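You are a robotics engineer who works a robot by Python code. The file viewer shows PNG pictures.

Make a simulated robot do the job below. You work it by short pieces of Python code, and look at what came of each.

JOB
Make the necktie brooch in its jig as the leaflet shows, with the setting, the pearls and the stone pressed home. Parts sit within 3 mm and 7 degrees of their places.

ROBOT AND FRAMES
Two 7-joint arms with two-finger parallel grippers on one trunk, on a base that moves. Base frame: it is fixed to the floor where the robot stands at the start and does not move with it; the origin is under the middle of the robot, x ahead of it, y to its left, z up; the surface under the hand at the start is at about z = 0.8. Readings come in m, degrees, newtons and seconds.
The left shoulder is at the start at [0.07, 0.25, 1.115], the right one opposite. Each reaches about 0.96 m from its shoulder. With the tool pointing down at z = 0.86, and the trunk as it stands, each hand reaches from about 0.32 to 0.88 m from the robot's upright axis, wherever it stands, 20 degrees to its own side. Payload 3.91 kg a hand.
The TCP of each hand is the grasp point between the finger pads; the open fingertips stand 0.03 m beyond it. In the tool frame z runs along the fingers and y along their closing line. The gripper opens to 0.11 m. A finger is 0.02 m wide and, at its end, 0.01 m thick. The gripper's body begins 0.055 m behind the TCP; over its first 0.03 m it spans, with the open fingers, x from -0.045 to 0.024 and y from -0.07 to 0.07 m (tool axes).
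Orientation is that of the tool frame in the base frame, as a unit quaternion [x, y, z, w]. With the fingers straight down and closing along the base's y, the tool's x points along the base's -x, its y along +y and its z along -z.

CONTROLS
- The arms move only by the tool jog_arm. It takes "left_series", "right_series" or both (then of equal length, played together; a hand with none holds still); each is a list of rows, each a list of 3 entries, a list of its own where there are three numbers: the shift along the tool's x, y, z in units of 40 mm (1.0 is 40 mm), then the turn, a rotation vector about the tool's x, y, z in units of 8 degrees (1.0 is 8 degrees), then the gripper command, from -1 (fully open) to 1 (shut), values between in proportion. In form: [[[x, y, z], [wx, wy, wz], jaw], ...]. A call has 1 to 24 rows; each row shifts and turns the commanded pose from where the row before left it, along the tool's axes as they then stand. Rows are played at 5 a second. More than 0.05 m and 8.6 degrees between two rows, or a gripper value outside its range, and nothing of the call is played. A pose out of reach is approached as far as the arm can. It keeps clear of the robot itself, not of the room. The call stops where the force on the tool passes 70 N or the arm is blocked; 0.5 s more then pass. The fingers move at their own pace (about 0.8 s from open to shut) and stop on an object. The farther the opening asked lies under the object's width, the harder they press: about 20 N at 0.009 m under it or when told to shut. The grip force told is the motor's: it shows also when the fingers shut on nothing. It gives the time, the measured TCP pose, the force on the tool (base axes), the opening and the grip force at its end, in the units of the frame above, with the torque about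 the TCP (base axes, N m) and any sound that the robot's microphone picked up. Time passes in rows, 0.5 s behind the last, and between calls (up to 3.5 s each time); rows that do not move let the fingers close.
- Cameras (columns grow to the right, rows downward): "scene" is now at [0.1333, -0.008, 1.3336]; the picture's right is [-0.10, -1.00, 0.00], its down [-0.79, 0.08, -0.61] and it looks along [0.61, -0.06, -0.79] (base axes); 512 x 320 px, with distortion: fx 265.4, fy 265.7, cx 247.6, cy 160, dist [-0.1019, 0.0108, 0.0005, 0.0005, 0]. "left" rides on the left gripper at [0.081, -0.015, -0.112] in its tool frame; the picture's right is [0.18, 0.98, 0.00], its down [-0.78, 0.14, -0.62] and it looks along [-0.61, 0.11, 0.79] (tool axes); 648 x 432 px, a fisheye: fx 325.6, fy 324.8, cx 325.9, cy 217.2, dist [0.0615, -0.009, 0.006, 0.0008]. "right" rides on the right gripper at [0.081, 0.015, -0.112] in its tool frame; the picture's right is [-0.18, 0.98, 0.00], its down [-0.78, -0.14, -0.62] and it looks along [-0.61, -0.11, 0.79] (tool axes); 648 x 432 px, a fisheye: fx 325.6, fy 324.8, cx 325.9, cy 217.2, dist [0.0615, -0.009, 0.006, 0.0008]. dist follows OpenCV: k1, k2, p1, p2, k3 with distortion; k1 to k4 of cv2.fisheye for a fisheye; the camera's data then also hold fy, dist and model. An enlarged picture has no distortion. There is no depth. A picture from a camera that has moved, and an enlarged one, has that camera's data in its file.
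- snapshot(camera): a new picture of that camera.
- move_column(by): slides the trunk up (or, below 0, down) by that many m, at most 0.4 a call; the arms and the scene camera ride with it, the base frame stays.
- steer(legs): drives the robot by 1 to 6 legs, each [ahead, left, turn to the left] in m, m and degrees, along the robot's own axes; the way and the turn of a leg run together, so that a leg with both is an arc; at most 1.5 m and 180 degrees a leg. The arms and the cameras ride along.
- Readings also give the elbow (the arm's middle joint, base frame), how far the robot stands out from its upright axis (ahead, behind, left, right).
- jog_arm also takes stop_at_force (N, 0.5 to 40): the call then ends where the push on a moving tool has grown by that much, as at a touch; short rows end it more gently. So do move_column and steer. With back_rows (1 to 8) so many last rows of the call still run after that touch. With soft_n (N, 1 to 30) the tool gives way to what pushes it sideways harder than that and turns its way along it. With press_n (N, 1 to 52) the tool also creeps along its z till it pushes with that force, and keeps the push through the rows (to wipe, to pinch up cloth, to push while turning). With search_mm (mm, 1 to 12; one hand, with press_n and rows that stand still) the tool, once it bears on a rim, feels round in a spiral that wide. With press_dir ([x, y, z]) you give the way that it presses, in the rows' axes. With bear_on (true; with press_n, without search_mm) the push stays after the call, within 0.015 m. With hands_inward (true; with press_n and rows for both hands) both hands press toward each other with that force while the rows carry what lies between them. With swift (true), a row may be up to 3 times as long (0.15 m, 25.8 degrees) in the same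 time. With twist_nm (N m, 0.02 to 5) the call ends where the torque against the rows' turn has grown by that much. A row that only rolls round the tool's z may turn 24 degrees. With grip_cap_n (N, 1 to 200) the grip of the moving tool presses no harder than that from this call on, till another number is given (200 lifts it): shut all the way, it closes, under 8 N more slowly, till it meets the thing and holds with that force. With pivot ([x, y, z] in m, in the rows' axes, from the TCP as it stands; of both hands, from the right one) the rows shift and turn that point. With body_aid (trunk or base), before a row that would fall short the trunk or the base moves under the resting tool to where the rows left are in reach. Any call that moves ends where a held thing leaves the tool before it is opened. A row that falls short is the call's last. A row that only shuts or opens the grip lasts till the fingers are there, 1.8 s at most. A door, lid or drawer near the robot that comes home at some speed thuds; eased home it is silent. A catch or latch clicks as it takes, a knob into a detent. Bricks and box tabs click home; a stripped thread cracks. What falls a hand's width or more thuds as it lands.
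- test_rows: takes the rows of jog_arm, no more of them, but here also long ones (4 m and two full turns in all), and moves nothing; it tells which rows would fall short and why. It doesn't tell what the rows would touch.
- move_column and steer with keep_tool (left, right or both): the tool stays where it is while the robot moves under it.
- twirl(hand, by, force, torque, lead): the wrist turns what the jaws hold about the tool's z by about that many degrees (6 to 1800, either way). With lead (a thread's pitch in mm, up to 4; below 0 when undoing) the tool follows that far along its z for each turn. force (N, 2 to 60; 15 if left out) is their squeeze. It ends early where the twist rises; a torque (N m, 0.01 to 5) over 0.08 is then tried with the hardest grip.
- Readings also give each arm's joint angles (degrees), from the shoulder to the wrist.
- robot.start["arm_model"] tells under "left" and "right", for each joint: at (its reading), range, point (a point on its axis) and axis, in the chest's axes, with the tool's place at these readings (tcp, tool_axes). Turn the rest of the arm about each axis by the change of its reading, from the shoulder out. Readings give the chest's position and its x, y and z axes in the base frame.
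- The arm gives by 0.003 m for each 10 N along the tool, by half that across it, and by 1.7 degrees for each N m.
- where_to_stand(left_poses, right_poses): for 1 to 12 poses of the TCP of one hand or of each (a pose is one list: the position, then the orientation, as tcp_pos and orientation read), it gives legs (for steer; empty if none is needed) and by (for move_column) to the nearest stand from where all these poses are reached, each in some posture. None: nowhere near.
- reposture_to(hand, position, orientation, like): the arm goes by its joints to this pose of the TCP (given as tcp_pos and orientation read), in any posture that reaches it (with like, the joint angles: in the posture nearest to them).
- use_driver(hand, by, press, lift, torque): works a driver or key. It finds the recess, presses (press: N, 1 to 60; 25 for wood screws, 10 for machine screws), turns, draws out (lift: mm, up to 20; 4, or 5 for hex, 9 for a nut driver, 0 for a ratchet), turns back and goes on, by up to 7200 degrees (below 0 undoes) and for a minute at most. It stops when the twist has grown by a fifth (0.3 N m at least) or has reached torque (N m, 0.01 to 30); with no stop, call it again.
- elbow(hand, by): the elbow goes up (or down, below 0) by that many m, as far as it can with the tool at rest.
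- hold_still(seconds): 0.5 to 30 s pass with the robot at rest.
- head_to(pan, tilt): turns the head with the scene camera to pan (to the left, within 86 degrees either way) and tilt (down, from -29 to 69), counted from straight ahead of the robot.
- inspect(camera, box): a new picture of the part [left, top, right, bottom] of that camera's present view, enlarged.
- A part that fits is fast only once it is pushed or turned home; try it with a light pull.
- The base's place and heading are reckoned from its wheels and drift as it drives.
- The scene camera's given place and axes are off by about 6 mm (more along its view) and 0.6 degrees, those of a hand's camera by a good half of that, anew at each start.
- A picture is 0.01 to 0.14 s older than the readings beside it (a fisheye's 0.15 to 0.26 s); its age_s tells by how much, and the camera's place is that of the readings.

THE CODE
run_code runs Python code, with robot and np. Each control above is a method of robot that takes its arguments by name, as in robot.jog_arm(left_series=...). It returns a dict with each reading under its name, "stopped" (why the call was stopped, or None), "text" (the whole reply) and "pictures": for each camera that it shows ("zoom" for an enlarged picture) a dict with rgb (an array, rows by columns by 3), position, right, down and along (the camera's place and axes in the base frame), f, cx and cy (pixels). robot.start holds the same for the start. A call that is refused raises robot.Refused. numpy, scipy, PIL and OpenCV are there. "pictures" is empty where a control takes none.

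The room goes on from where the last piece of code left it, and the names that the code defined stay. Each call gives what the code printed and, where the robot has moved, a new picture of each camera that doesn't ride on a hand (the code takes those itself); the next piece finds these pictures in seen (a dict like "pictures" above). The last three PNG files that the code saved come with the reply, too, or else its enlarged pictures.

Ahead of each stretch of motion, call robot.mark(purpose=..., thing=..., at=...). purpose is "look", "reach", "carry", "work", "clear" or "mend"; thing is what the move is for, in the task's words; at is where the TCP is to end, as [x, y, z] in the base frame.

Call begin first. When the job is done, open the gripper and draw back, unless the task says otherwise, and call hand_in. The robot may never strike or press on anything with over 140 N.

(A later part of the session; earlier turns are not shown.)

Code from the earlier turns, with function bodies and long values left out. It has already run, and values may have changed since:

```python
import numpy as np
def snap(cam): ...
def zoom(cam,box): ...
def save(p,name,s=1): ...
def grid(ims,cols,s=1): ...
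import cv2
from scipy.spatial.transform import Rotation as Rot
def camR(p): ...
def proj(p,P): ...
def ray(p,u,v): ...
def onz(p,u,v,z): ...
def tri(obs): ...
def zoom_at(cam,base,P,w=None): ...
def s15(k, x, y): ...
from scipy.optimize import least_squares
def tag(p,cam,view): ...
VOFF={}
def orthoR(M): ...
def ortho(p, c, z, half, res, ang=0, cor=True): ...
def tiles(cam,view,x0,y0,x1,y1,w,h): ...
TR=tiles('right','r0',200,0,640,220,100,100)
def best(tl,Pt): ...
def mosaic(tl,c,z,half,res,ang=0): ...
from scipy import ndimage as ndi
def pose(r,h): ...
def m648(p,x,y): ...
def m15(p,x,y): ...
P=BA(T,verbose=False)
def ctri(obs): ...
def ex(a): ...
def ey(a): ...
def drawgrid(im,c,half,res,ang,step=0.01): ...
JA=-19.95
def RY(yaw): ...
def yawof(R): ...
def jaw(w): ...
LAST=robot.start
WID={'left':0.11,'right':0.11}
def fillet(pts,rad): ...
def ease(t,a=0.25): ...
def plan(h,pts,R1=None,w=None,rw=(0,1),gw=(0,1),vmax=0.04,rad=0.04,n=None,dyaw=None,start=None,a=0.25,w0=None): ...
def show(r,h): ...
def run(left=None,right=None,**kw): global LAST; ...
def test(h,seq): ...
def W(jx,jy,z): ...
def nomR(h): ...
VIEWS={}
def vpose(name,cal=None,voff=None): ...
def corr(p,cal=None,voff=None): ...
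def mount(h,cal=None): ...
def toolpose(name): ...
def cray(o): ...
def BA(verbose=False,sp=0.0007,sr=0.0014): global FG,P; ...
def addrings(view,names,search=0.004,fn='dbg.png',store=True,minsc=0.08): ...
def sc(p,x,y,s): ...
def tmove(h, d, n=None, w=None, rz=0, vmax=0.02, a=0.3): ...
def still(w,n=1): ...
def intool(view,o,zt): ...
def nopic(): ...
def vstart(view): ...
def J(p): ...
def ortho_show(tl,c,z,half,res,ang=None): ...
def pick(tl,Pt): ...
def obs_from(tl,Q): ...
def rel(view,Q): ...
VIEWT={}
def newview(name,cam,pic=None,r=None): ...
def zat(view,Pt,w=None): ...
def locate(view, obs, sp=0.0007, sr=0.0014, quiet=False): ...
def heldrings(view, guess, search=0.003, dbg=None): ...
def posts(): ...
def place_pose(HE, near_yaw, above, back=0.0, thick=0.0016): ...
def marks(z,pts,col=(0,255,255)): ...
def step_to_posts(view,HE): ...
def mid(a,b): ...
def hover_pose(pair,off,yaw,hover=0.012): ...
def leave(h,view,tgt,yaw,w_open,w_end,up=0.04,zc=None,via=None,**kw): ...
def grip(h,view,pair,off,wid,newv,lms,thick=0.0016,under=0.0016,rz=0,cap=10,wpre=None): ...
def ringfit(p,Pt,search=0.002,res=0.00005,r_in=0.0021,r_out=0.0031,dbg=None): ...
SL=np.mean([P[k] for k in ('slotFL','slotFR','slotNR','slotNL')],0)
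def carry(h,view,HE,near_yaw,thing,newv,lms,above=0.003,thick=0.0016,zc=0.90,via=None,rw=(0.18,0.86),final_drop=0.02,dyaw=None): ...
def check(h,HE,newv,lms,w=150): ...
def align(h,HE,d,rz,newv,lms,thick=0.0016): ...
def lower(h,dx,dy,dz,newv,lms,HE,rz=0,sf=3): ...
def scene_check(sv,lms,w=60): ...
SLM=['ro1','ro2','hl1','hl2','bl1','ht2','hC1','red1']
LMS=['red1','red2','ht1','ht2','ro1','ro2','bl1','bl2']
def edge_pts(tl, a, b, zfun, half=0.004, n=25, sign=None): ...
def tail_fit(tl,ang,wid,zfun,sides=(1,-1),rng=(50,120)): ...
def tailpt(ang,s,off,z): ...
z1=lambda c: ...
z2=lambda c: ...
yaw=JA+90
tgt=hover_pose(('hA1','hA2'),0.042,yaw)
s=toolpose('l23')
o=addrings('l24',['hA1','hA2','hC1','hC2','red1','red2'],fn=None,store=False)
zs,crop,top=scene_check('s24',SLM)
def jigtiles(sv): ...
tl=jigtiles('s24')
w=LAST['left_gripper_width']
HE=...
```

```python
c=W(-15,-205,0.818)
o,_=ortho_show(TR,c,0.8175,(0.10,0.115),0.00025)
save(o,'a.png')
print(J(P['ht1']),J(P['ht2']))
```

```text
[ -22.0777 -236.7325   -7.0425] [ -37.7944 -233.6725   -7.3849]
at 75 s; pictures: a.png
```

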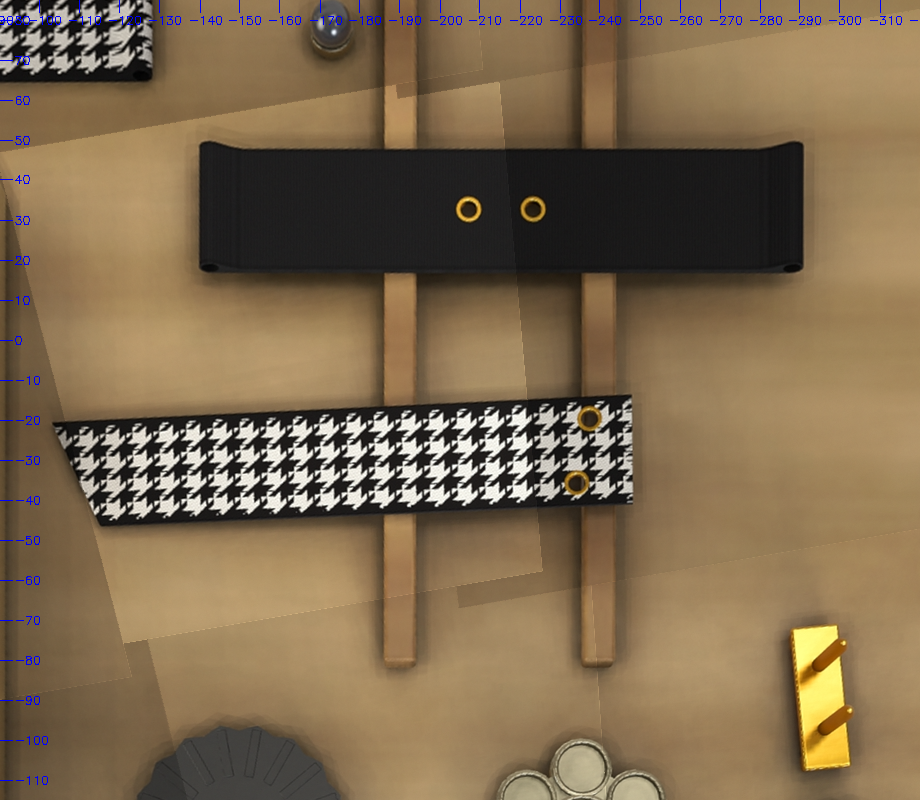

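```python
e=P['hC1']-P['hC2'];yawC=np.degrees(np.arctan2(e[1],e[0]))+90;print(yawC)
tl_=hover_pose(('hC1','hC2'),0.040,yawC)
Rr=RY(-108.95)@Rot.from_euler('y',-5.8,degrees=True).as_matrix()
tr=mid('ht1','ht2')+Rr@np.array([0.025,0,-0.041])
robot.mark(purpose='reach',thing='checked tail, right',at=(tr-[0,0,0.014]).tolist())
ll=leave('left','l28',tl_,yawC,0.033,0.034,up=0.04)
n=len(ll);print(n)
k=n-10
rr=still(WID['right'],k)+plan('right',[tr+[0,0,0.04],tr],Rr,w=0.034,n=10,rad=0.05)
r=run(left=ll,right=rr)
newview('r29','right')
o=addrings('r29',['ht1','ht2','bl1','bl2','ro1','ro2'],fn=None,store=False);locate('r29',o)
print([rel('r29',P[k])*1000 for k in ('ht1','ht2')])
zs,crop,top=scene_check('s29',['ro1','ro2','hl1','hl2','hs1','red1','red2'])
z3=lambda c:SL[2]+0.0062-0.003*np.linalg.norm(c)/130
tl=jigtiles('s29');tail_fit(tl,25,30,z1,sides=(1,));tail_fit(tl,-25,30,z2);tail_fit(tl,12,26,z3,sides=(-1,),rng=(70,125))
save(grid([VIEWS['r29']['pic']['rgb'],crop,top],3),'a.png')
```

```text
63.4409925618227
20
left t 80.8 pos [0.5685 0.2038 0.8572] yaw 63.34 tilt [-0.1  -0.06] F [-0.4, -0.4, -0.5] w 0.0325 g 0.2 stop None q [81.2, 44.5, -88.1, 104.8, 82.8, -87.5, 123.8]
   > left joints allow a turn about the tool's z of: [290.0, -50.0]
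   > right joints allow a turn about the tool's z of: [180.0, -160.0]
right t 80.8 pos [ 0.5078 -0.2456  0.8614] yaw -109.01 tilt [-1.6  -5.64] F [-0.2, -0.4, 0.7] w 0.0333 g 0.0 stop None q [78.3, 51.5, -85.5, 115.8, -99.8, 94.7, -6.9]
   > left joints allow a turn about the tool's z of: [290.0, -50.0]
   > right joints allow a turn about the tool's z of: [180.0, -160.0]
ht1 sc 0.37 [0.28 0.06]; ht2 sc 0.36 [0.21 0.11]; bl1 sc 0.42 [0.18 0.12]; bl2 sc 0.41 [0.19 0.  ]; ro1 sc 0.37 [ 0.56 -0.23]; ro2 sc 0.37 [ 0.59 -0.22]; 
locate r29 [-0.14  0.17  0.4 ] [0.02 0.03 0.01] res mm {'ht1': 0.03, 'ht2': 0.13, 'bl1': 0.05, 'bl2': 0.05, 'ro1': 0.02, 'ro2': 0.05}
[array([-28.3323,   8.6526,  41.2886]), array([-25.0116,  -7.0146,  41.217 ])]
ro1 sc 0.22 [-0.05 -0.15]; ro2 sc 0.22 [-0.13 -0.06]; hl1 sc 0.11 [ 0.11 -0.19]; hl2 sc 0.12 [ 0.21 -0.26]; hs1 sc 0.11 [-0.11 -0.23]; red1 sc 0.22 [-0.03 -0.18]; red2 sc 0.21 [-0.13 -0.13]; 
locate s29 [ 0.28 -0.38  0.16] [0.04 0.02 0.01] res mm {'ro1': 0.03, 'ro2': 0.08, 'hl1': 0.05, 'hl2': 0.11, 'hs1': 0.11, 'red1': 0.04, 'red2': 0.05}
tail 25 side 1 angle err -0.51  offset at eyelets 1.13, at 68 mm 0.53, at 140 -0.11 (+ = to the left)
tail -25 side 1 angle err -0.53  offset at eyelets 0.54, at 68 mm -0.08, at 140 -0.74 (+ = to the left)
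tail -25 side -1 angle err -0.51  offset at eyelets 0.25, at 68 mm -0.36, at 140 -1.00 (+ = to the left)
tail 12 side -1 angle err 0.17  offset at eyelets 3.26, at 68 mm 3.46, at 140 3.67 (+ = to the left)
at 81 s; pictures: scene, a.png
```

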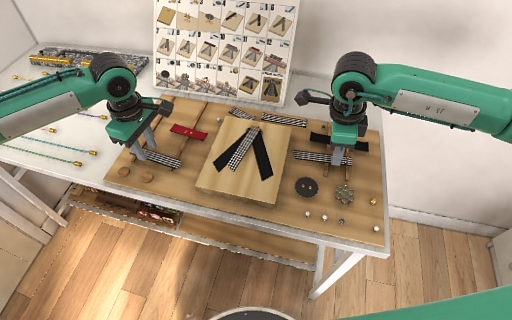

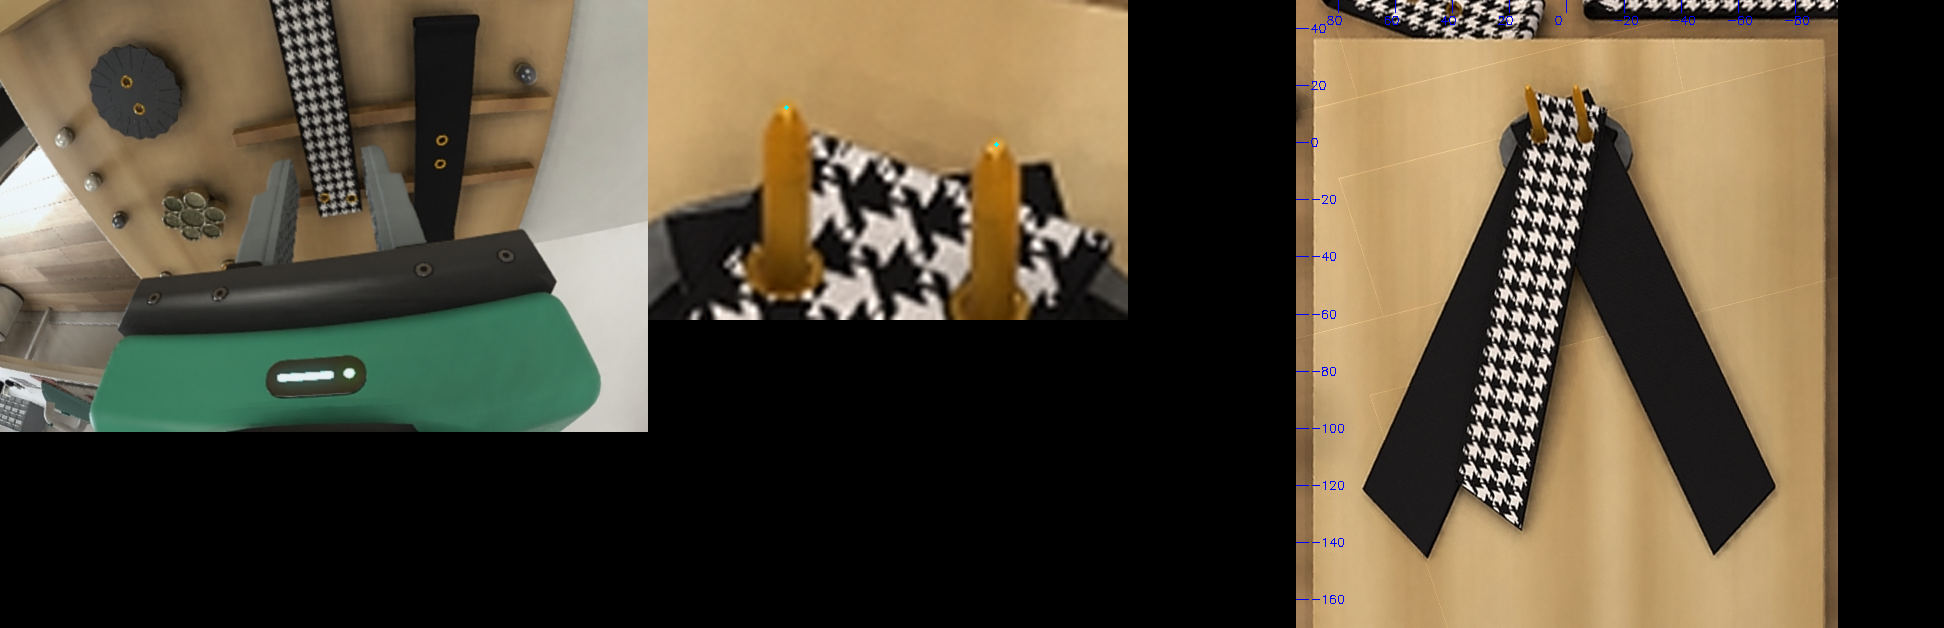

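```python
HE,dbg=grip('right','r29',('ht1','ht2'),0.026,0.026,'r30',['bl1','bl2','ro1','ro2'],under=0.0008)
w=LAST['right_gripper_width']
p,R=toolpose('r30');save(zat('r30',p+R@[-0.01,0,0.027],160),'b.png',0.6)
LMR=['red1','red2','bl1','bl2','ro1','ro2','hl1','hl2']
if 0.024<w<0.027 and abs(np.linalg.norm(HE[0]-HE[1])-0.016)<0.0003:
    HE,d,rz=carry('right','r30',HE,-8,'checked tail, right','r31',LMR,zc=0.905,rw=(0.2,0.88))
```

```text
move [-0.672   0.819  14.6528]
right t 82.6 pos [ 0.5085 -0.2489  0.8481] yaw -109.00 tilt [-1.76 -5.61] F [0.3, -0.8, 0.1] w 0.026 g 9.9 stop None q [77.7, 51.7, -87.2, 115.2, -100.9, 92.8, -7.4]
   > right joints allow a turn about the tool's z of: [180.0, -160.0]
bl1 sc 0.41 [ 0.28 -0.75]; bl2 sc 0.40 [ 0.32 -0.67]; ro1 sc 0.35 [-0.62  0.07]; ro2 sc 0.35 [-0.65 -0.05]; 
locate r30 [-0.18 -0.05 -0.91] [-0.   -0.01 -0.02] res mm {'bl1': 0.01, 'bl2': 0.02, 'ro1': 0.02, 'ro2': 0.02}
map [[-27.5965   7.3899  26.3245]
 [-24.273   -8.2768  26.2883]]
held [[-26.82, 7.99, 26.32], [-23.62, -7.85, 26.29]] spacing 16.16
21 rows to [ 0.5814 -0.0602  0.8866] -8.526137480348808
right t 87.1 pos [ 0.581  -0.0594  0.8845] yaw -8.60 tilt [ 0.11 -0.12] F [-0.8, 0.4, -0.4] w 0.026 g 9.5 stop None q [82.6, 25.3, -86.6, 96.6, -97.0, 90.9, -100.3]
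   > right joints allow a turn about the tool's z of: [280.0, -70.0]
red1 sc 0.35 [-0.35 -1.38]; red2 sc 0.32 [-0.44 -1.52]; bl1 sc 0.32 [0.22 2.48]; bl2 sc 0.34 [0.17 2.33]; ro1 not in view
ro2 not in view
hl1 sc 0.27 [-0.59  1.05]; hl2 sc 0.01 [ 1.61 -0.32]; 
locate r31 [-0.79  0.15  1.79] [-0.02  0.02  0.01] res mm {'red1': 0.02, 'red2': 0.02, 'bl1': 0.02, 'bl2': 0.03, 'hl1': 0.03}
held [[-26.77, 8.02, 26.32], [-23.56, -7.7, 26.29]] spacing 16.04
step [-1.29 -0.57  4.84] rz -0.29
at 87 s; pictures: scene, b.png, a.png
```

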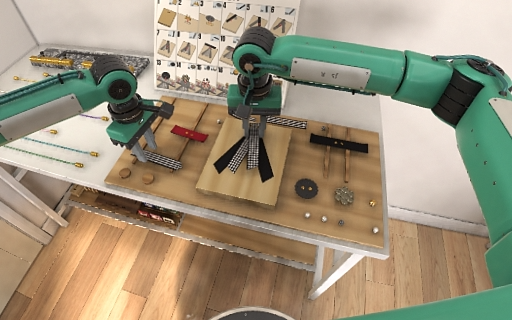

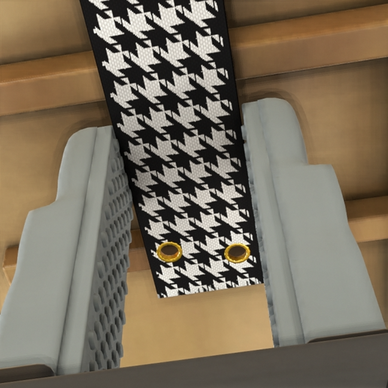

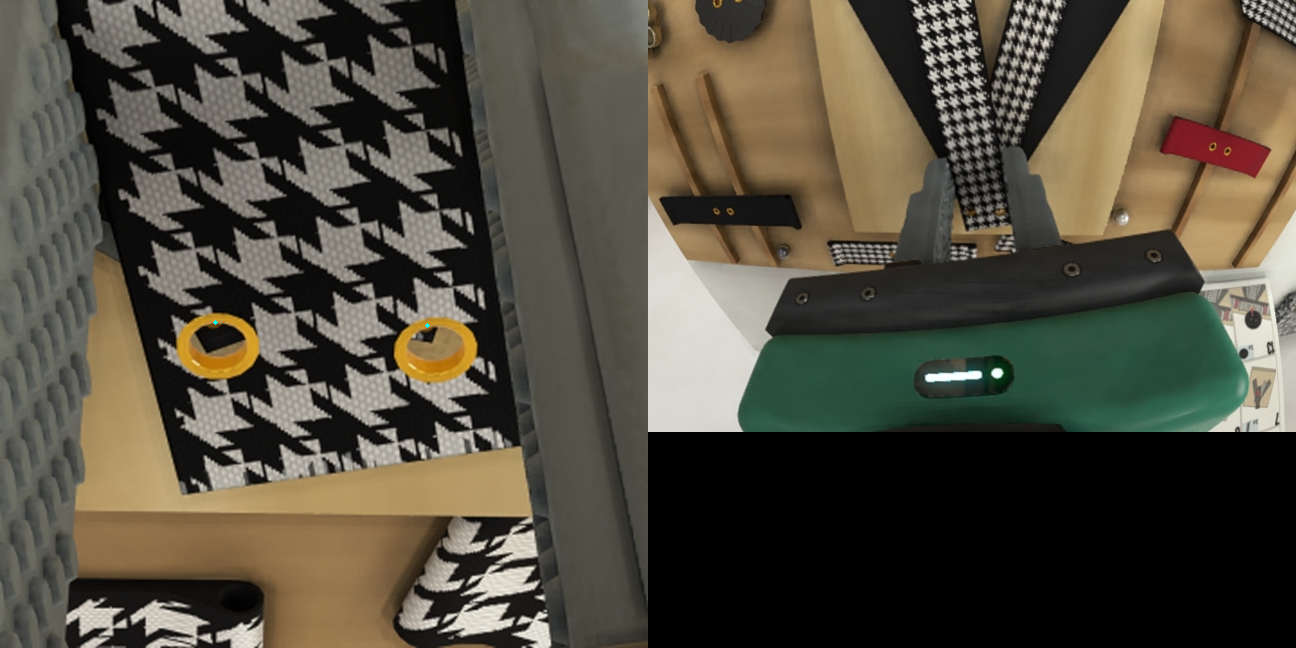

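```python
LMR=['red1','red2','bl1','bl2','hl1']
HE,d,rz=align('right',HE,d+[0,-0.0001,0],-0.5,'r32',LMR)
```

```text
right t 88.1 pos [ 0.5825 -0.0591  0.8823] yaw -8.15 tilt [-0.02 -0.23] F [-0.1, -0.2, -0.3] w 0.026 g 10.5 stop None q [82.5, 25.3, -86.8, 96.3, -97.1, 90.8, -101.0]
   > right joints allow a turn about the tool's z of: [280.0, -70.0]
red1 sc 0.35 [-1.15 -1.24]; red2 sc 0.34 [-1.23 -1.44]; bl1 sc 0.32 [-0.34  3.31]; bl2 sc 0.34 [-0.41  3.2 ]; hl1 sc 0.34 [-1.4   1.93]; 
locate r32 [-0.46 -0.48  2.12] [ 0.01 -0.02  0.01] res mm {'red1': 0.02, 'red2': 0.03, 'bl1': 0.03, 'bl2': 0.02, 'hl1': 0.09}
held [[-26.77, 8.03, 26.32], [-23.55, -7.7, 26.29]] spacing 16.05
step [ 1.08 -0.1   3.08] rz 0.14
at 88 s; pictures: scene, a.png
```

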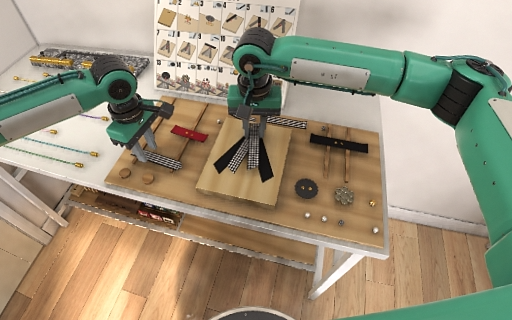

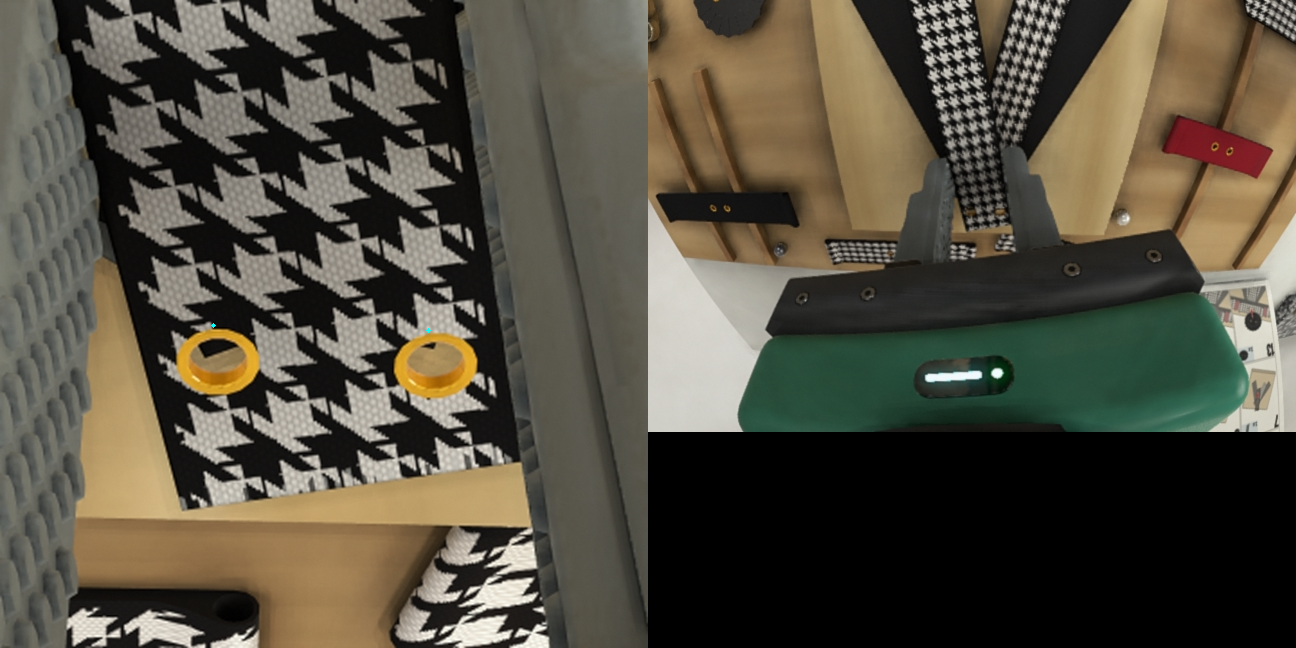

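```python
z=lower('right',0.0009,-0.0001,0.0160,'r33',LMR,HE)
```

```text
right t 90.0 pos [ 0.5813 -0.0607  0.8685] yaw -8.15 tilt [-0.02 -0.23] F [0.5, -0.3, 0.6] w 0.026 g 9.9 stop None q [81.3, 25.3, -87.5, 96.2, -98.3, 89.7, -101.0]
   > right joints allow a turn about the tool's z of: [280.0, -70.0]
red1 sc 0.36 [-0.75 -1.21]; red2 sc 0.32 [-0.78 -1.29]; bl1 sc 0.31 [-0.33  0.01]; bl2 sc 0.33 [-0.3  -0.01]; hl1 sc 0.02 [-3.4   1.53]; 
locate r33 [0.1  0.48 0.57] [ 0.04 -0.02  0.  ] res mm {'red1': 0.01, 'red2': 0.02, 'bl1': 0.02, 'bl2': 0.03}
tips [-27.0917   8.0845  12.7201] [-23.8476  -7.5833  12.7333] jig z 37.46760863640243
held [[-26.79, 8.01, 26.32], [-23.55, -7.7, 26.29]] spacing 16.04
at 90 s; pictures: scene, a.png
```

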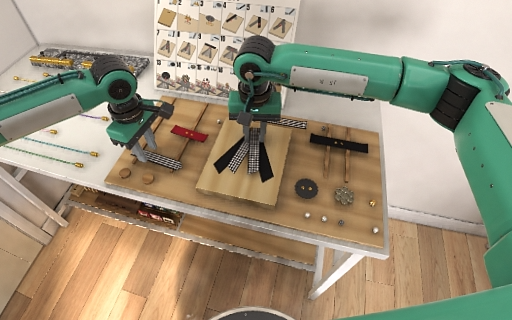

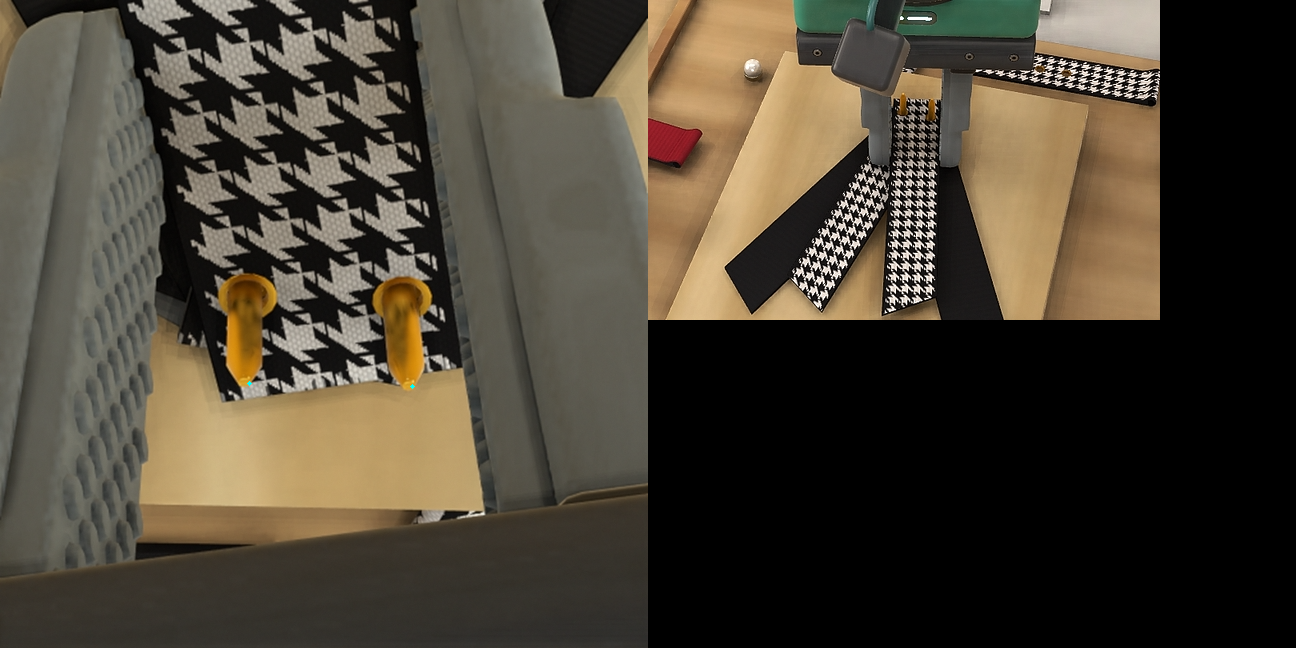

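```python
JIG=dict(xf=39.7,xn=-200.3,yl=89.9,yr=-89.9)
def jigsamples():
    S=[]
    for y in np.arange(-84,85,7):S+=[((JIG['xf'],y),(1,0)),((JIG['xn'],y),(-1,0))]
    for x in np.arange(-194,35,7):S+=[((x,JIG['yl']),(0,1)),((x,JIG['yr']),(0,-1))]
    return S
def jigedges(view,half=3.0,dbg=False):
    v=VIEWS[view];cam=v['cam'];b=corr(v['pic']);tl=[];out=[];s=np.arange(-half,half,0.04)
    H,Wd=b['rgb'].shape[:2]
    for c,nm in jigsamples():
        c=np.array(c,float);nm=np.array(nm,float);t=np.array([-nm[1],nm[0]]);Q=W(*c,SL[2]);u,vv=proj(b,Q)[0]
        if not(6<u<Wd-6 and 6<vv<H-6):continue
        ui,vi=proj(b,W(*(c-3*nm),SL[2]))[0];col=b['rgb'][int(np.clip(vi,0,H-1)),int(np.clip(ui,0,Wd-1))].astype(float)
        if col[0]-col[2]<25 or col[1]<70 or col[1]<0.7*col[0]:continue
        p=None
        for q in tl:
            a=proj(corr(q),Q)[0]
            if 40<a[0]<q['rgb'].shape[1]-40 and 40<a[1]<q['rgb'].shape[0]-40:p=q
        if p is None:p=zat(view,Q,150 if cam!='scene' else 80);tl.append(p)
        cp=corr(p);pr=0
        for o in (-1.5,-.75,0,.75,1.5):
            XY=c+o*t+s[:,None]*nm;Pw=SL+XY[:,:1]/1000*ex(JA)+XY[:,1:]/1000*ey(JA)
            uv=proj(cp,Pw).astype(np.float32);pr=pr+cv2.remap(p['rgb'],uv[None,:,0],uv[None,:,1],cv2.INTER_LINEAR)[0].astype(float)/5
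        g=-np.gradient(ndi.gaussian_filter1d(pr[:,1],3));k=np.argmax(g[8:-8])+8
        o_=pr[min(k+15,len(s)-1)]
        if g[k]<0.5 or o_[0]-o_[2]<15:continue
        Qe=W(*(c+s[k]*nm),SL[2]);u,vv=proj(cp,Qe)[0];out.append((cray((p,u,vv))[0],c,nm,s[k]))
    return out
def locate2(view,obs={},edges=None,sp=0.0008,sr=0.0014):
    E=jigedges(view) if edges is None else edges
    ks=list(obs);od=np.array([cray(obs[k])[0] for k in ks]).reshape(-1,3);X=np.array([P[k] for k in ks]).reshape(-1,3)
    ed=np.array([e[0] for e in E]).reshape(-1,3);ec=np.array([W(*e[1],SL[2]) for e in E]).reshape(-1,3);en=np.array([e[2][0]*ex(JA)+e[2][1]*ey(JA) for e in E]).reshape(-1,3)
    def f(x):
        pc,Rc=vpose(view,voff={view:x});q=(X-pc)@Rc;D=np.linalg.norm(q,axis=1)[:,None]
        dw=ed@Rc.T;hit=pc+dw*((SL[2]-pc[2])/dw[:,2])[:,None]
        return np.r_[((hit-ec)*en).sum(1)/0.0002,((q/D-od)*D/0.00012).ravel(),x/np.array([sp]*3+[sr]*3)]
    s=least_squares(f,np.zeros(6),x_scale=1e-3,loss='soft_l1',f_scale=1.5)
    s=least_squares(f,s.x,x_scale=1e-3,loss='cauchy',f_scale=2);VOFF[view]=s.x
    e=s.fun[:len(E)]*0.2;txt=''
    for nm in ((1,0),(-1,0),(0,1),(0,-1)):
        m=np.array([tuple(x[2])==nm for x in E],bool)
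        if m.any():txt+=' %s n%d med%.2f mad%.2f'%(nm,m.sum(),np.median(e[m]),np.median(np.abs(e[m]-np.median(e[m]))))
    er=np.linalg.norm(s.fun[len(E):-6].reshape(-1,3),axis=1)*0.12
    print('locate2',view,(s.x[:3]*1000).round(2),np.degrees(s.x[3:]).round(2),txt,dict(zip(ks,er.round(2).tolist())))
    return E
E=jigedges('r33')
for nm in ((1,0),(-1,0),(0,1),(0,-1)):print(nm,[round(e[3],2) for e in E if tuple(e[2])==nm])
print(rel('r33',posts())*1000);locate2('r33',edges=E);print(rel('r33',posts())*1000)
o=addrings('s33',['ro1','ro2','hl1','bl1','red1','red2'],fn=None,store=False);locate('s33',o,sp=0.001,sr=0.002)
E=jigedges('s33')
for nm in ((1,0),(-1,0),(0,1),(0,-1)):print(nm,[round(e[3],2) for e in E if tuple(e[2])==nm])
nopic()
```

```text
(1, 0) [np.float64(0.48), np.float64(0.52), np.float64(0.56), np.float64(0.56), np.float64(0.52), np.float64(0.56), np.float64(0.56), np.float64(0.56), np.float64(0.56), np.float64(0.6), np.float64(0.6)]
(-1, 0) []
(0, 1) [np.float64(0.28), np.float64(0.28), np.float64(0.32), np.float64(0.32), np.float64(0.28), np.float64(0.32), np.float64(0.28), np.float64(0.28), np.float64(0.28), np.float64(0.28), np.float64(0.28), np.float64(0.28), np.float64(0.28), np.float64(0.28), np.float64(0.28), np.float64(0.28), np.float64(0.28), np.float64(0.28), np.float64(0.28), np.float64(0.28), np.float64(0.28)]
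(0, -1) [np.float64(0.0), np.float64(0.0), np.float64(0.04), np.float64(0.04), np.float64(0.08), np.float64(0.08), np.float64(0.08), np.float64(0.12), np.float64(0.12), np.float64(0.12), np.float64(0.16), np.float64(0.16), np.float64(0.2), np.float64(0.2), np.float64(0.24), np.float64(0.24), np.float64(0.24), np.float64(0.28), np.float64(0.28), np.float64(0.28)]
[-25.4696   0.2506  12.7267]
locate2 r33 [0.07 0.41 0.28] [0.05 0.03 0.05]  (1, 0) n11 med-0.01 mad0.01 (0, 1) n21 med-0.00 mad0.01 (0, -1) n20 med-0.00 mad0.03 {}
[-25.6009   0.2198  12.3266]
ro1 sc 0.22 [-0.03 -0.16]; ro2 sc 0.22 [ 0.02 -0.23]; hl1 sc 0.11 [ 0.18 -0.32]; bl1 sc 0.23 [-0.05 -0.07]; red1 sc 0.21 [ 0.07 -0.07]; red2 sc 0.22 [-0.   -0.18]; 
locate s33 [0.21 0.2  0.09] [-0.    0.02 -0.  ] res mm {'ro1': 0.02, 'ro2': 0.05, 'hl1': 0.13, 'bl1': 0.11, 'red1': 0.07, 'red2': 0.05}
(1, 0) [np.float64(0.48), np.float64(0.48), np.float64(0.36), np.float64(0.32), np.float64(0.4), np.float64(0.44), np.float64(0.44), np.float64(0.52), np.float64(0.48), np.float64(0.48), np.float64(0.56), np.float64(0.6), np.float64(0.72)]
(-1, 0) [np.float64(-0.12), np.float64(-0.16), np.float64(-0.16), np.float64(-0.2), np.float64(-0.28), np.float64(-0.24), np.float64(-0.24), np.float64(-0.24), np.float64(-0.24), np.float64(-0.2), np.float64(-0.24), np.float64(-0.32), np.float64(-0.28), np.float64(-0.32), np.float64(-0.28), np.float64(-0.28), np.float64(-0.28), np.float64(-0.28), np.float64(-0.32), np.float64(-0.4)]
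(0, 1) [np.float64(0.36), np.float64(0.36), np.float64(0.36), np.float64(0.36), np.float64(0.36), np.float64(0.36), np.float64(0.36), np.float64(0.4), np.float64(0.36), np.float64(0.28), np.float64(0.36), np.float64(0.36), np.float64(0.36), np.float64(0.36), np.float64(0.44), np.float64(0.4), np.float64(0.44), np.float64(0.44), np.float64(0.44), np.float64(0.4), np.float64(0.36), np.float64(0.36), np.float64(0.4), np.float64(0.36), np.float64(0.24), np.float64(0.2), np.float64(0.2), np.float64(0.24), np.float64(0.2), np.float64(0.24), np.float64(0.2), np.float64(0.16)]
(0, -1) [np.float64(0.28), np.float64(0.32), np.float64(0.36), np.float64(0.36), np.float64(0.36), np.float64(0.36), np.float64(0.36), np.float64(0.28), np.float64(0.28), np.float64(0.2), np.float64(0.28), np.float64(0.16), np.float64(0.24), np.float64(0.28), np.float64(0.32), np.float64(0.32), np.float64(0.32), np.float64(0.28), np.float64(0.4), np.float64(0.4), np.float64(0.44), np.float64(0.4), np.float64(0.48), np.float64(0.44), np.float64(0.64), np.float64(0.6), np.float64(0.52), np.float64(0.4), np.float64(0.48), np.float64(0.72), np.float64(0.72), np.float64(0.64), np.float64(0.6)]
at 90 s; pictures: x.png
```

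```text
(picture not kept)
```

```python
JIG=dict(xf=40.2,xn=-200.05,yl=90.2,yr=-90.15)
locate2('r33')
yaw=JA-90;tgt=hover_pose(('bl1','bl2'),0.0,yaw,hover=0.014)
robot.mark(purpose='clear',thing='checked tail, right',at=tgt.tolist())
r=run(right=leave('right','r33',tgt,yaw,0.033,0.038,up=0.036))
newview('s34','scene');locate2('s34',sp=0.001,sr=0.002)
def nominal_lines():
    L=[]
    for ang,wd,ln,z in ((25,30,(138,150),z1),(-25,30,(150,138),z2),(12,26,(122,133),z3),(-12,26,(133,122),lambda c:z3(c)+0.0008),(0,26,(122,122),lambda c:z3(c)+0.002)):
        for sd,l in zip((1,-1),ln):
            L+=[tailpt(ang,s,sd*wd/2,z([s,0])) for s in np.linspace(l-30,l,4)]
    return L
def scene_check(sv,w=60,extra=[]):
    if VIEWT.get(sv)!=LAST['time']:newview(sv,'scene');locate2(sv,sp=0.001,sr=0.002)
    z=zat(sv,posts(),w);u,v=proj(corr(z),posts())[0];u,v=int(u),int(v)
    crop=cv2.resize(z['rgb'][v-30:v+50,u-60:u+60],None,fx=4,fy=4,interpolation=cv2.INTER_CUBIC)
    for a,b in proj(corr(z),[P['pL'],P['pR']]):cv2.circle(crop,(int((a-u+60+.5)*4),int((b-v+30+.5)*4)),2,(0,255,255),-1)
    c=W(-60,0,0.83);tl=[zat(sv,W(x,y,0.832),85) for x,y in((0,45),(0,-45),(-70,45),(-70,-45),(-135,45),(-135,-45))]
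    zz=SL[2]+0.004;res=0.0003;o,_=mosaic(tl,c,zz,(0.10,0.095),res,JA);pc=vpose(sv)[0]
    for Q in nominal_lines()+list(extra):
        Q2=J(pc+(Q-pc)*(zz-pc[2])/(Q[2]-pc[2]));cv2.circle(o,(int(round((o.shape[1]-1)/2-Q2[1]/res/1000)),int(round((o.shape[0]-1)/2-(Q2[0]+60)/res/1000))),1,(0,255,255),-1)
    return z,crop,o
zs,crop,top=scene_check('s34')
save(grid([top,crop],2),'b.png')
robot.mark(purpose='reach',thing='checked tail, centre',at=(tl_-[0,0,0.014]).tolist())
newview('l34','left')
o=addrings('l34',['hC1','hC2','red1','red2'],fn='d1.png',store=False);locate('l34',o)
print([rel('l34',P[k])*1000 for k in ('hC1','hC2')])
save(VIEWS['l34']['pic'],'a.png')
```

```text
locate2 r33 [0.18 0.34 0.72] [0.06 0.04 0.04]  (1, 0) n10 med0.00 mad0.01 (0, 1) n21 med-0.00 mad0.01 (0, -1) n20 med0.01 mad0.04 {}
right t 95.1 pos [ 0.5632 -0.2773  0.8601] yaw -109.79 tilt [-0.13  0.19] F [0.1, -0.1, 0.5] w 0.0377 g 0.1 stop None q [77.8, 53.4, -83.6, 106.2, -97.9, 88.5, -17.7]
   > right joints allow a turn about the tool's z of: [190.0, -150.0]
locate2 s34 [ 0.1   0.01 -0.77] [-0.01 -0.03  0.04]  (1, 0) n24 med-0.01 mad0.05 (-1, 0) n21 med-0.00 mad0.02 (0, 1) n32 med0.00 mad0.02 (0, -1) n33 med0.03 mad0.06 {}
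hC1 sc 0.32 [-0.34  0.02]; hC2 sc 0.33 [-0.34 -0.05]; red1 sc 0.45 [-0.41 -0.04]; red2 sc 0.43 [-0.4  -0.05]; 
locate l34 [ 0.34  0.04 -0.01] [-0.01 -0.01  0.01] res mm {'hC1': 0.04, 'hC2': 0.02, 'red1': 0.02, 'red2': 0.01}
[array([-39.8209,  -8.2137,  39.9264]), array([-39.8247,   7.813 ,  39.9239])]
at 95 s; pictures: scene, b.png, d1.png, a.png
```

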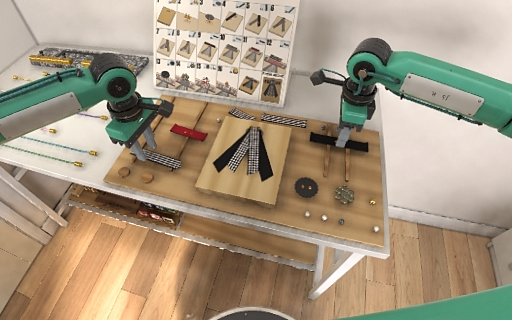

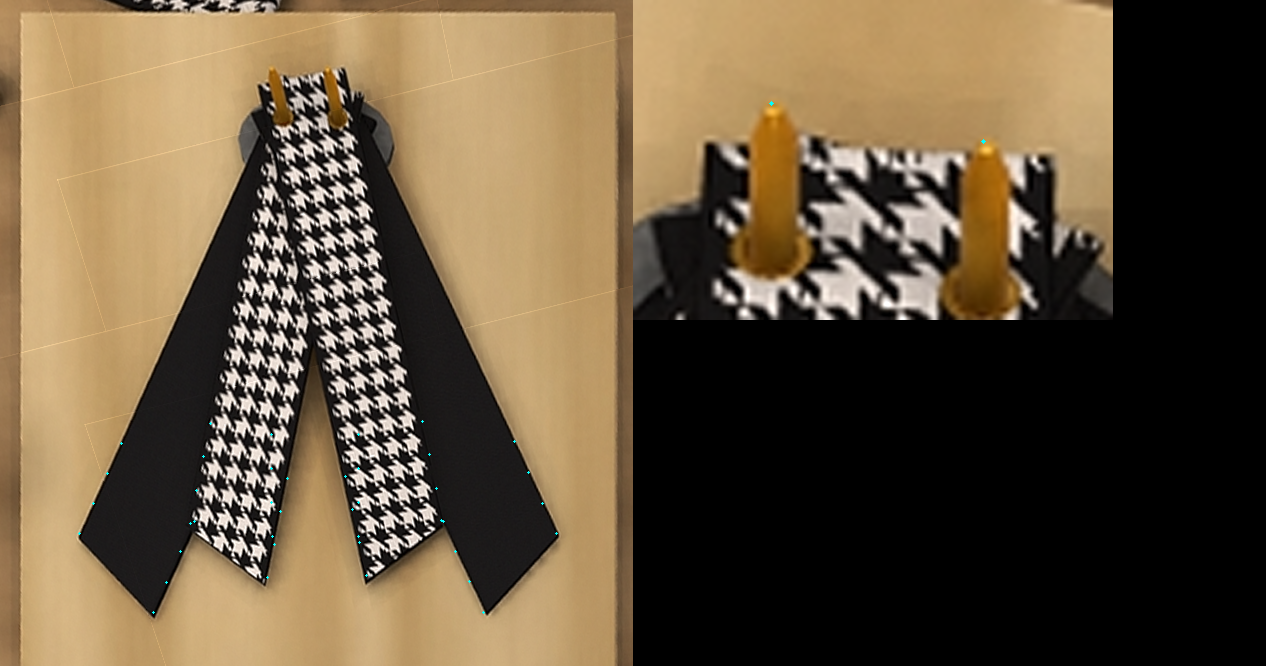

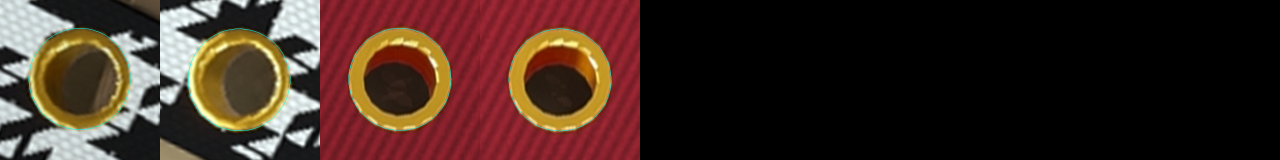

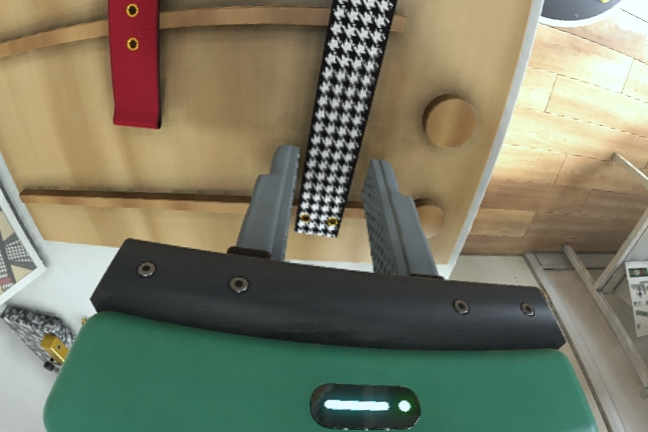

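```python
P['pL']=W(-0.55,8.5,P['pL'][2]);P['pR']=W(-0.55,-7.5,P['pR'][2])
def loc(view,lms):
    o=addrings(view,lms,fn=None,store=False,minsc=0.15) if lms else {}
    if o:locate(view,o,quiet=True)
    return locate2(view,o)
def check(h,HE,newv,lms,w=150):
    newview(newv,h);loc(newv,lms)
    HE2,ob=heldrings(newv,HE)
    d,rz=step_to_posts(newv,HE2)
    z=zat(newv,posts(),80)
    save(grid([marks(z,[P['pL'],P['pR']])[108:540],VIEWS[newv]['pic']['rgb']],2),'a.png')
    return HE2,d,rz
def lower(h,dx,dy,dz,newv,lms,HE,rz=0,sf=3):
    n=max(2,int(np.ceil((dz-0.0036)/0.0038)))
    rows=tmove(h,[dx,dy,0.0006],n=1,rz=rz)+tmove(h,[0,0,dz-0.0036],n=n,a=0.15)+tmove(h,[0,0,0.003],n=2,a=0.05)
    run(**{h:rows},stop_at_force=sf)
    newview(newv,h);loc(newv,lms)
    print('tips',rel(newv,P['pL'])*1000,rel(newv,P['pR'])*1000,'jig z',rel(newv,SL)[2]*1000)
    HE2,ob=heldrings(newv,HE)
    sv='s'+newv[1:];newview(sv,'scene')
    z=zat(newv,SL+[0,0,0.018],120);save(grid([marks(z,[P['pL'],P['pR']])[108:540],zat(sv,W(-30,0,0.835),110)['rgb']],2),'a.png')
    return z
HE,dbg=grip('left','l34',('hC1','hC2'),0.040,0.026,'l35',['red1','red2'],under=0.0005)
w=LAST['left_gripper_width'];LMS=['red1','red2','ro1','ro2']
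if 0.024<w<0.027 and abs(np.linalg.norm(HE[0]-HE[1])-0.016)<0.0003:
    HE,d,rz=carry('left','l35',HE,-20,'checked tail, centre','l36',LMS)
    if np.linalg.norm(d[:2])<0.006 and abs(rz)<2: HE,d,rz=align('left',HE,d,rz,'l37',LMS)
```

```text
move [ 0.1772 -0.2003 13.0252]
left t 96.7 pos [0.5685 0.2032 0.846 ] yaw 63.34 tilt [-0.41  0.01] F [-0.2, 0.0, -0.7] w 0.026 g 9.6 stop None q [80.0, 44.3, -88.5, 104.5, 81.8, -86.6, 123.8]
   > left joints allow a turn about the tool's z of: [290.0, -50.0]
red1 sc 0.45 [-0.65 -0.77]; red2 sc 0.42 [-0.65 -0.9 ]; 
locate l35 [0.39 0.79 0.31] [ 0.02 -0.02  0.02] res mm {'red1': 0.04, 'red2': 0.06}
map [[-39.8968  -8.1064  26.9261]
 [-39.8876   7.9201  27.0064]]
held [[-40.27, -8.09, 26.93], [-40.16, 7.92, 27.01]] spacing 16.01
17 rows to [ 0.5684 -0.0499  0.8873] -20.32972083327411
left t 101.1 pos [ 0.57   -0.0501  0.8881] yaw -20.28 tilt [0.15 0.21] F [0.2, -0.7, 0.1] w 0.026 g 10.0 stop None q [84.1, 11.1, -88.6, 88.7, 83.8, -90.2, 57.3]
   > left joints allow a turn about the tool's z of: [220.0, -110.0]
red1 sc 0.35 [0.6  2.27]; red2 sc 0.33 [0.61 2.3 ]; ro1 not in view
ro2 not in view

locate2 l36 [ 0.04 -1.78 -0.72] [-0.   -0.02  0.05]  (1, 0) n6 med0.03 mad0.01 (0, 1) n25 med-0.01 mad0.04 (0, -1) n20 med-0.01 mad0.03 {'red1': 0.06, 'red2': 0.06}
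held [[-40.26, -8.11, 26.93], [-40.17, 7.88, 27.01]] spacing 15.99
step [0.97 1.44 4.56] rz 0.09
left t 102.1 pos [ 0.5687 -0.0489  0.8842] yaw -20.28 tilt [0.15 0.21] F [-0.1, -0.3, 0.1] w 0.026 g 10.4 stop None q [83.9, 11.3, -88.6, 88.9, 83.6, -90.1, 57.3]
   > left joints allow a turn about the tool's z of: [220.0, -110.0]
red1 sc 0.36 [-0.79  0.31]; red2 sc 0.34 [-0.75  0.3 ]; ro1 not in view
ro2 not in view

locate2 l37 [ 0.35 -0.92  0.56] [0.01 0.   0.04]  (1, 0) n8 med0.01 mad0.01 (0, 1) n25 med-0.00 mad0.02 (0, -1) n20 med-0.00 mad0.02 {'red1': 0.05, 'red2': 0.02}
held [[-40.25, -8.11, 26.93], [-40.17, 7.88, 27.01]] spacing 15.99
step [-0.32 -0.6   2.59] rz 0.08
at 102 s; pictures: scene, a.png
```

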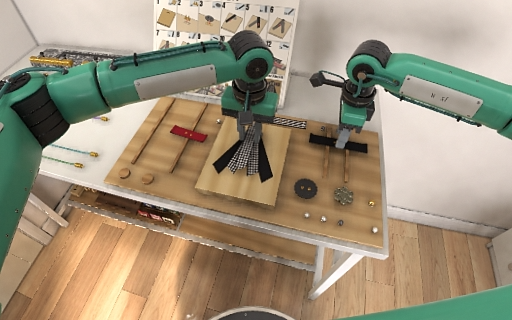

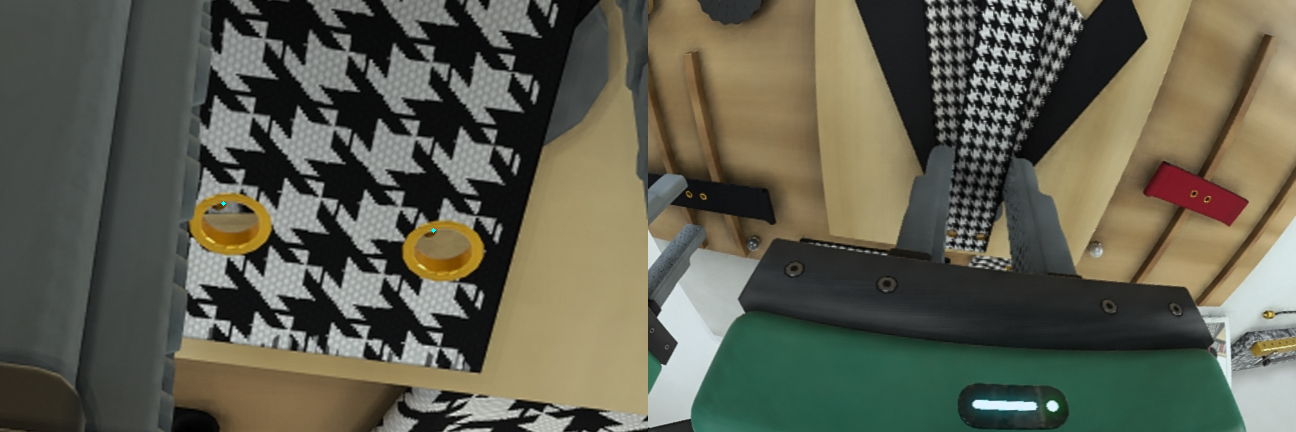

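```python
z=lower('left',-0.00045,-0.00065,0.0150,'l38',['red1','red2'],HE)
```

```text
left t 103.6 pos [ 0.5689 -0.0496  0.8706] yaw -20.28 tilt [0.15 0.21] F [-0.5, 0.2, 0.4] w 0.026 g 9.6 stop None q [83.4, 11.1, -90.1, 88.4, 83.1, -88.5, 57.2]
   > left joints allow a turn about the tool's z of: [220.0, -120.0]
red1 sc 0.35 [-1.93 -1.16]; red2 sc 0.31 [-2.04 -1.33]; 
locate2 l38 [1.64 0.51 1.47] [-0.27  0.01  0.14]  (1, 0) n13 med-0.02 mad0.05 (0, 1) n25 med0.08 mad0.10 (0, -1) n20 med0.02 mad0.05 {'red1': 0.35, 'red2': 0.4}
tips [-39.0987   6.8918  16.2476] [-39.1285  -9.1082  16.213 ] jig z 40.97040976814052
held [[-40.26, -8.1, 26.93], [-40.18, 7.87, 27.01]] spacing 15.98
at 104 s; pictures: scene, a.png
```

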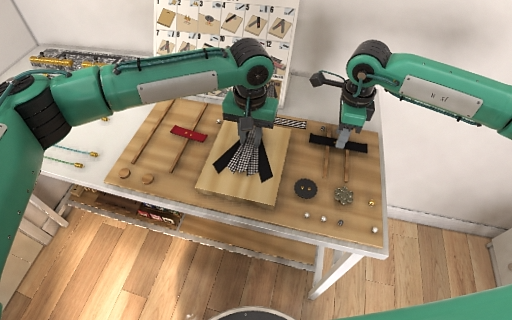

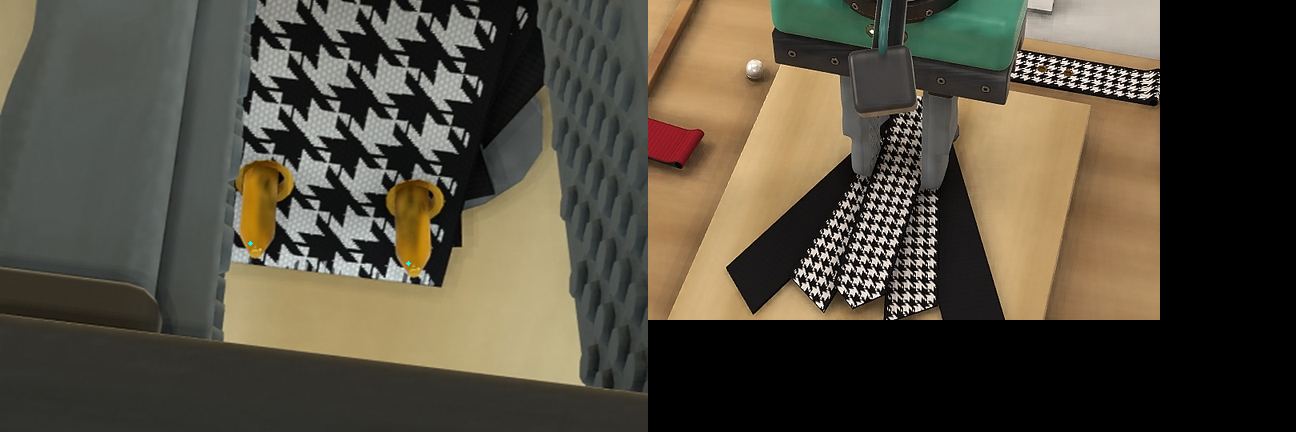

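```python
E=locate2('l38');print(rel('l38',posts())*1000,rel('l38',SL)*1000)
for nm in ((1,0),(0,1),(0,-1)):print(nm,np.array([e[3] for e in E if tuple(e[2])==nm]).round(2))
o=addrings('l38',['red1','red2'],fn='d1.png',store=False)
locate2('s38',sp=0.001,sr=0.002);o=addrings('s38',['red1','red2','ro1','ro2','hl1'],fn=None,store=False)
save(VIEWS['l38']['pic'],'a.png')
```

```text
locate2 l38 [2.06 0.63 1.44] [-0.3   0.06  0.05]  (1, 0) n13 med0.04 mad0.07 (0, 1) n25 med-0.02 mad0.03 (0, -1) n20 med0.00 mad0.01 {}
[-38.8379  -1.0959  16.0989] [-39.3345  -1.562   40.839 ]
(1, 0) [-0.12 -0.12 -0.12 -0.12 -0.12 -0.08 -0.04 -0.04 -0.04 -0.04 -0.04 -0.04  0.  ]
(0, 1) [-0.16 -0.16 -0.12 -0.12 -0.08 -0.08 -0.08 -0.04 -0.04  0.    0.    0.12  0.12  0.12  0.16  0.16  0.16  0.2   0.2   0.16  0.16  0.16  0.2   0.2   0.24]
(0, -1) [ 0.12  0.12  0.08  0.08  0.08  0.08  0.04  0.04  0.04  0.04  0.04  0.04  0.04  0.04  0.    0.    0.    0.    0.   -0.04]
red1 sc 0.35 [ 0.38 -0.7 ]; red2 sc 0.32 [ 0.2 -0.9]; 
locate2 s38 [ 0.28  0.21 -0.71] [-0.04 -0.01  0.06]  (1, 0) n7 med-0.03 mad0.05 (-1, 0) n20 med-0.01 mad0.03 (0, 1) n32 med-0.01 mad0.04 (0, -1) n33 med0.02 mad0.09 {}
red1 sc 0.22 [-0.46  0.03]; red2 sc 0.22 [-0.5   0.03]; ro1 sc 0.22 [0.12 0.22]; ro2 sc 0.23 [0.13 0.22]; hl1 sc 0.11 [0.32 0.31];
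at 104 s; pictures: d1.png, a.png
```

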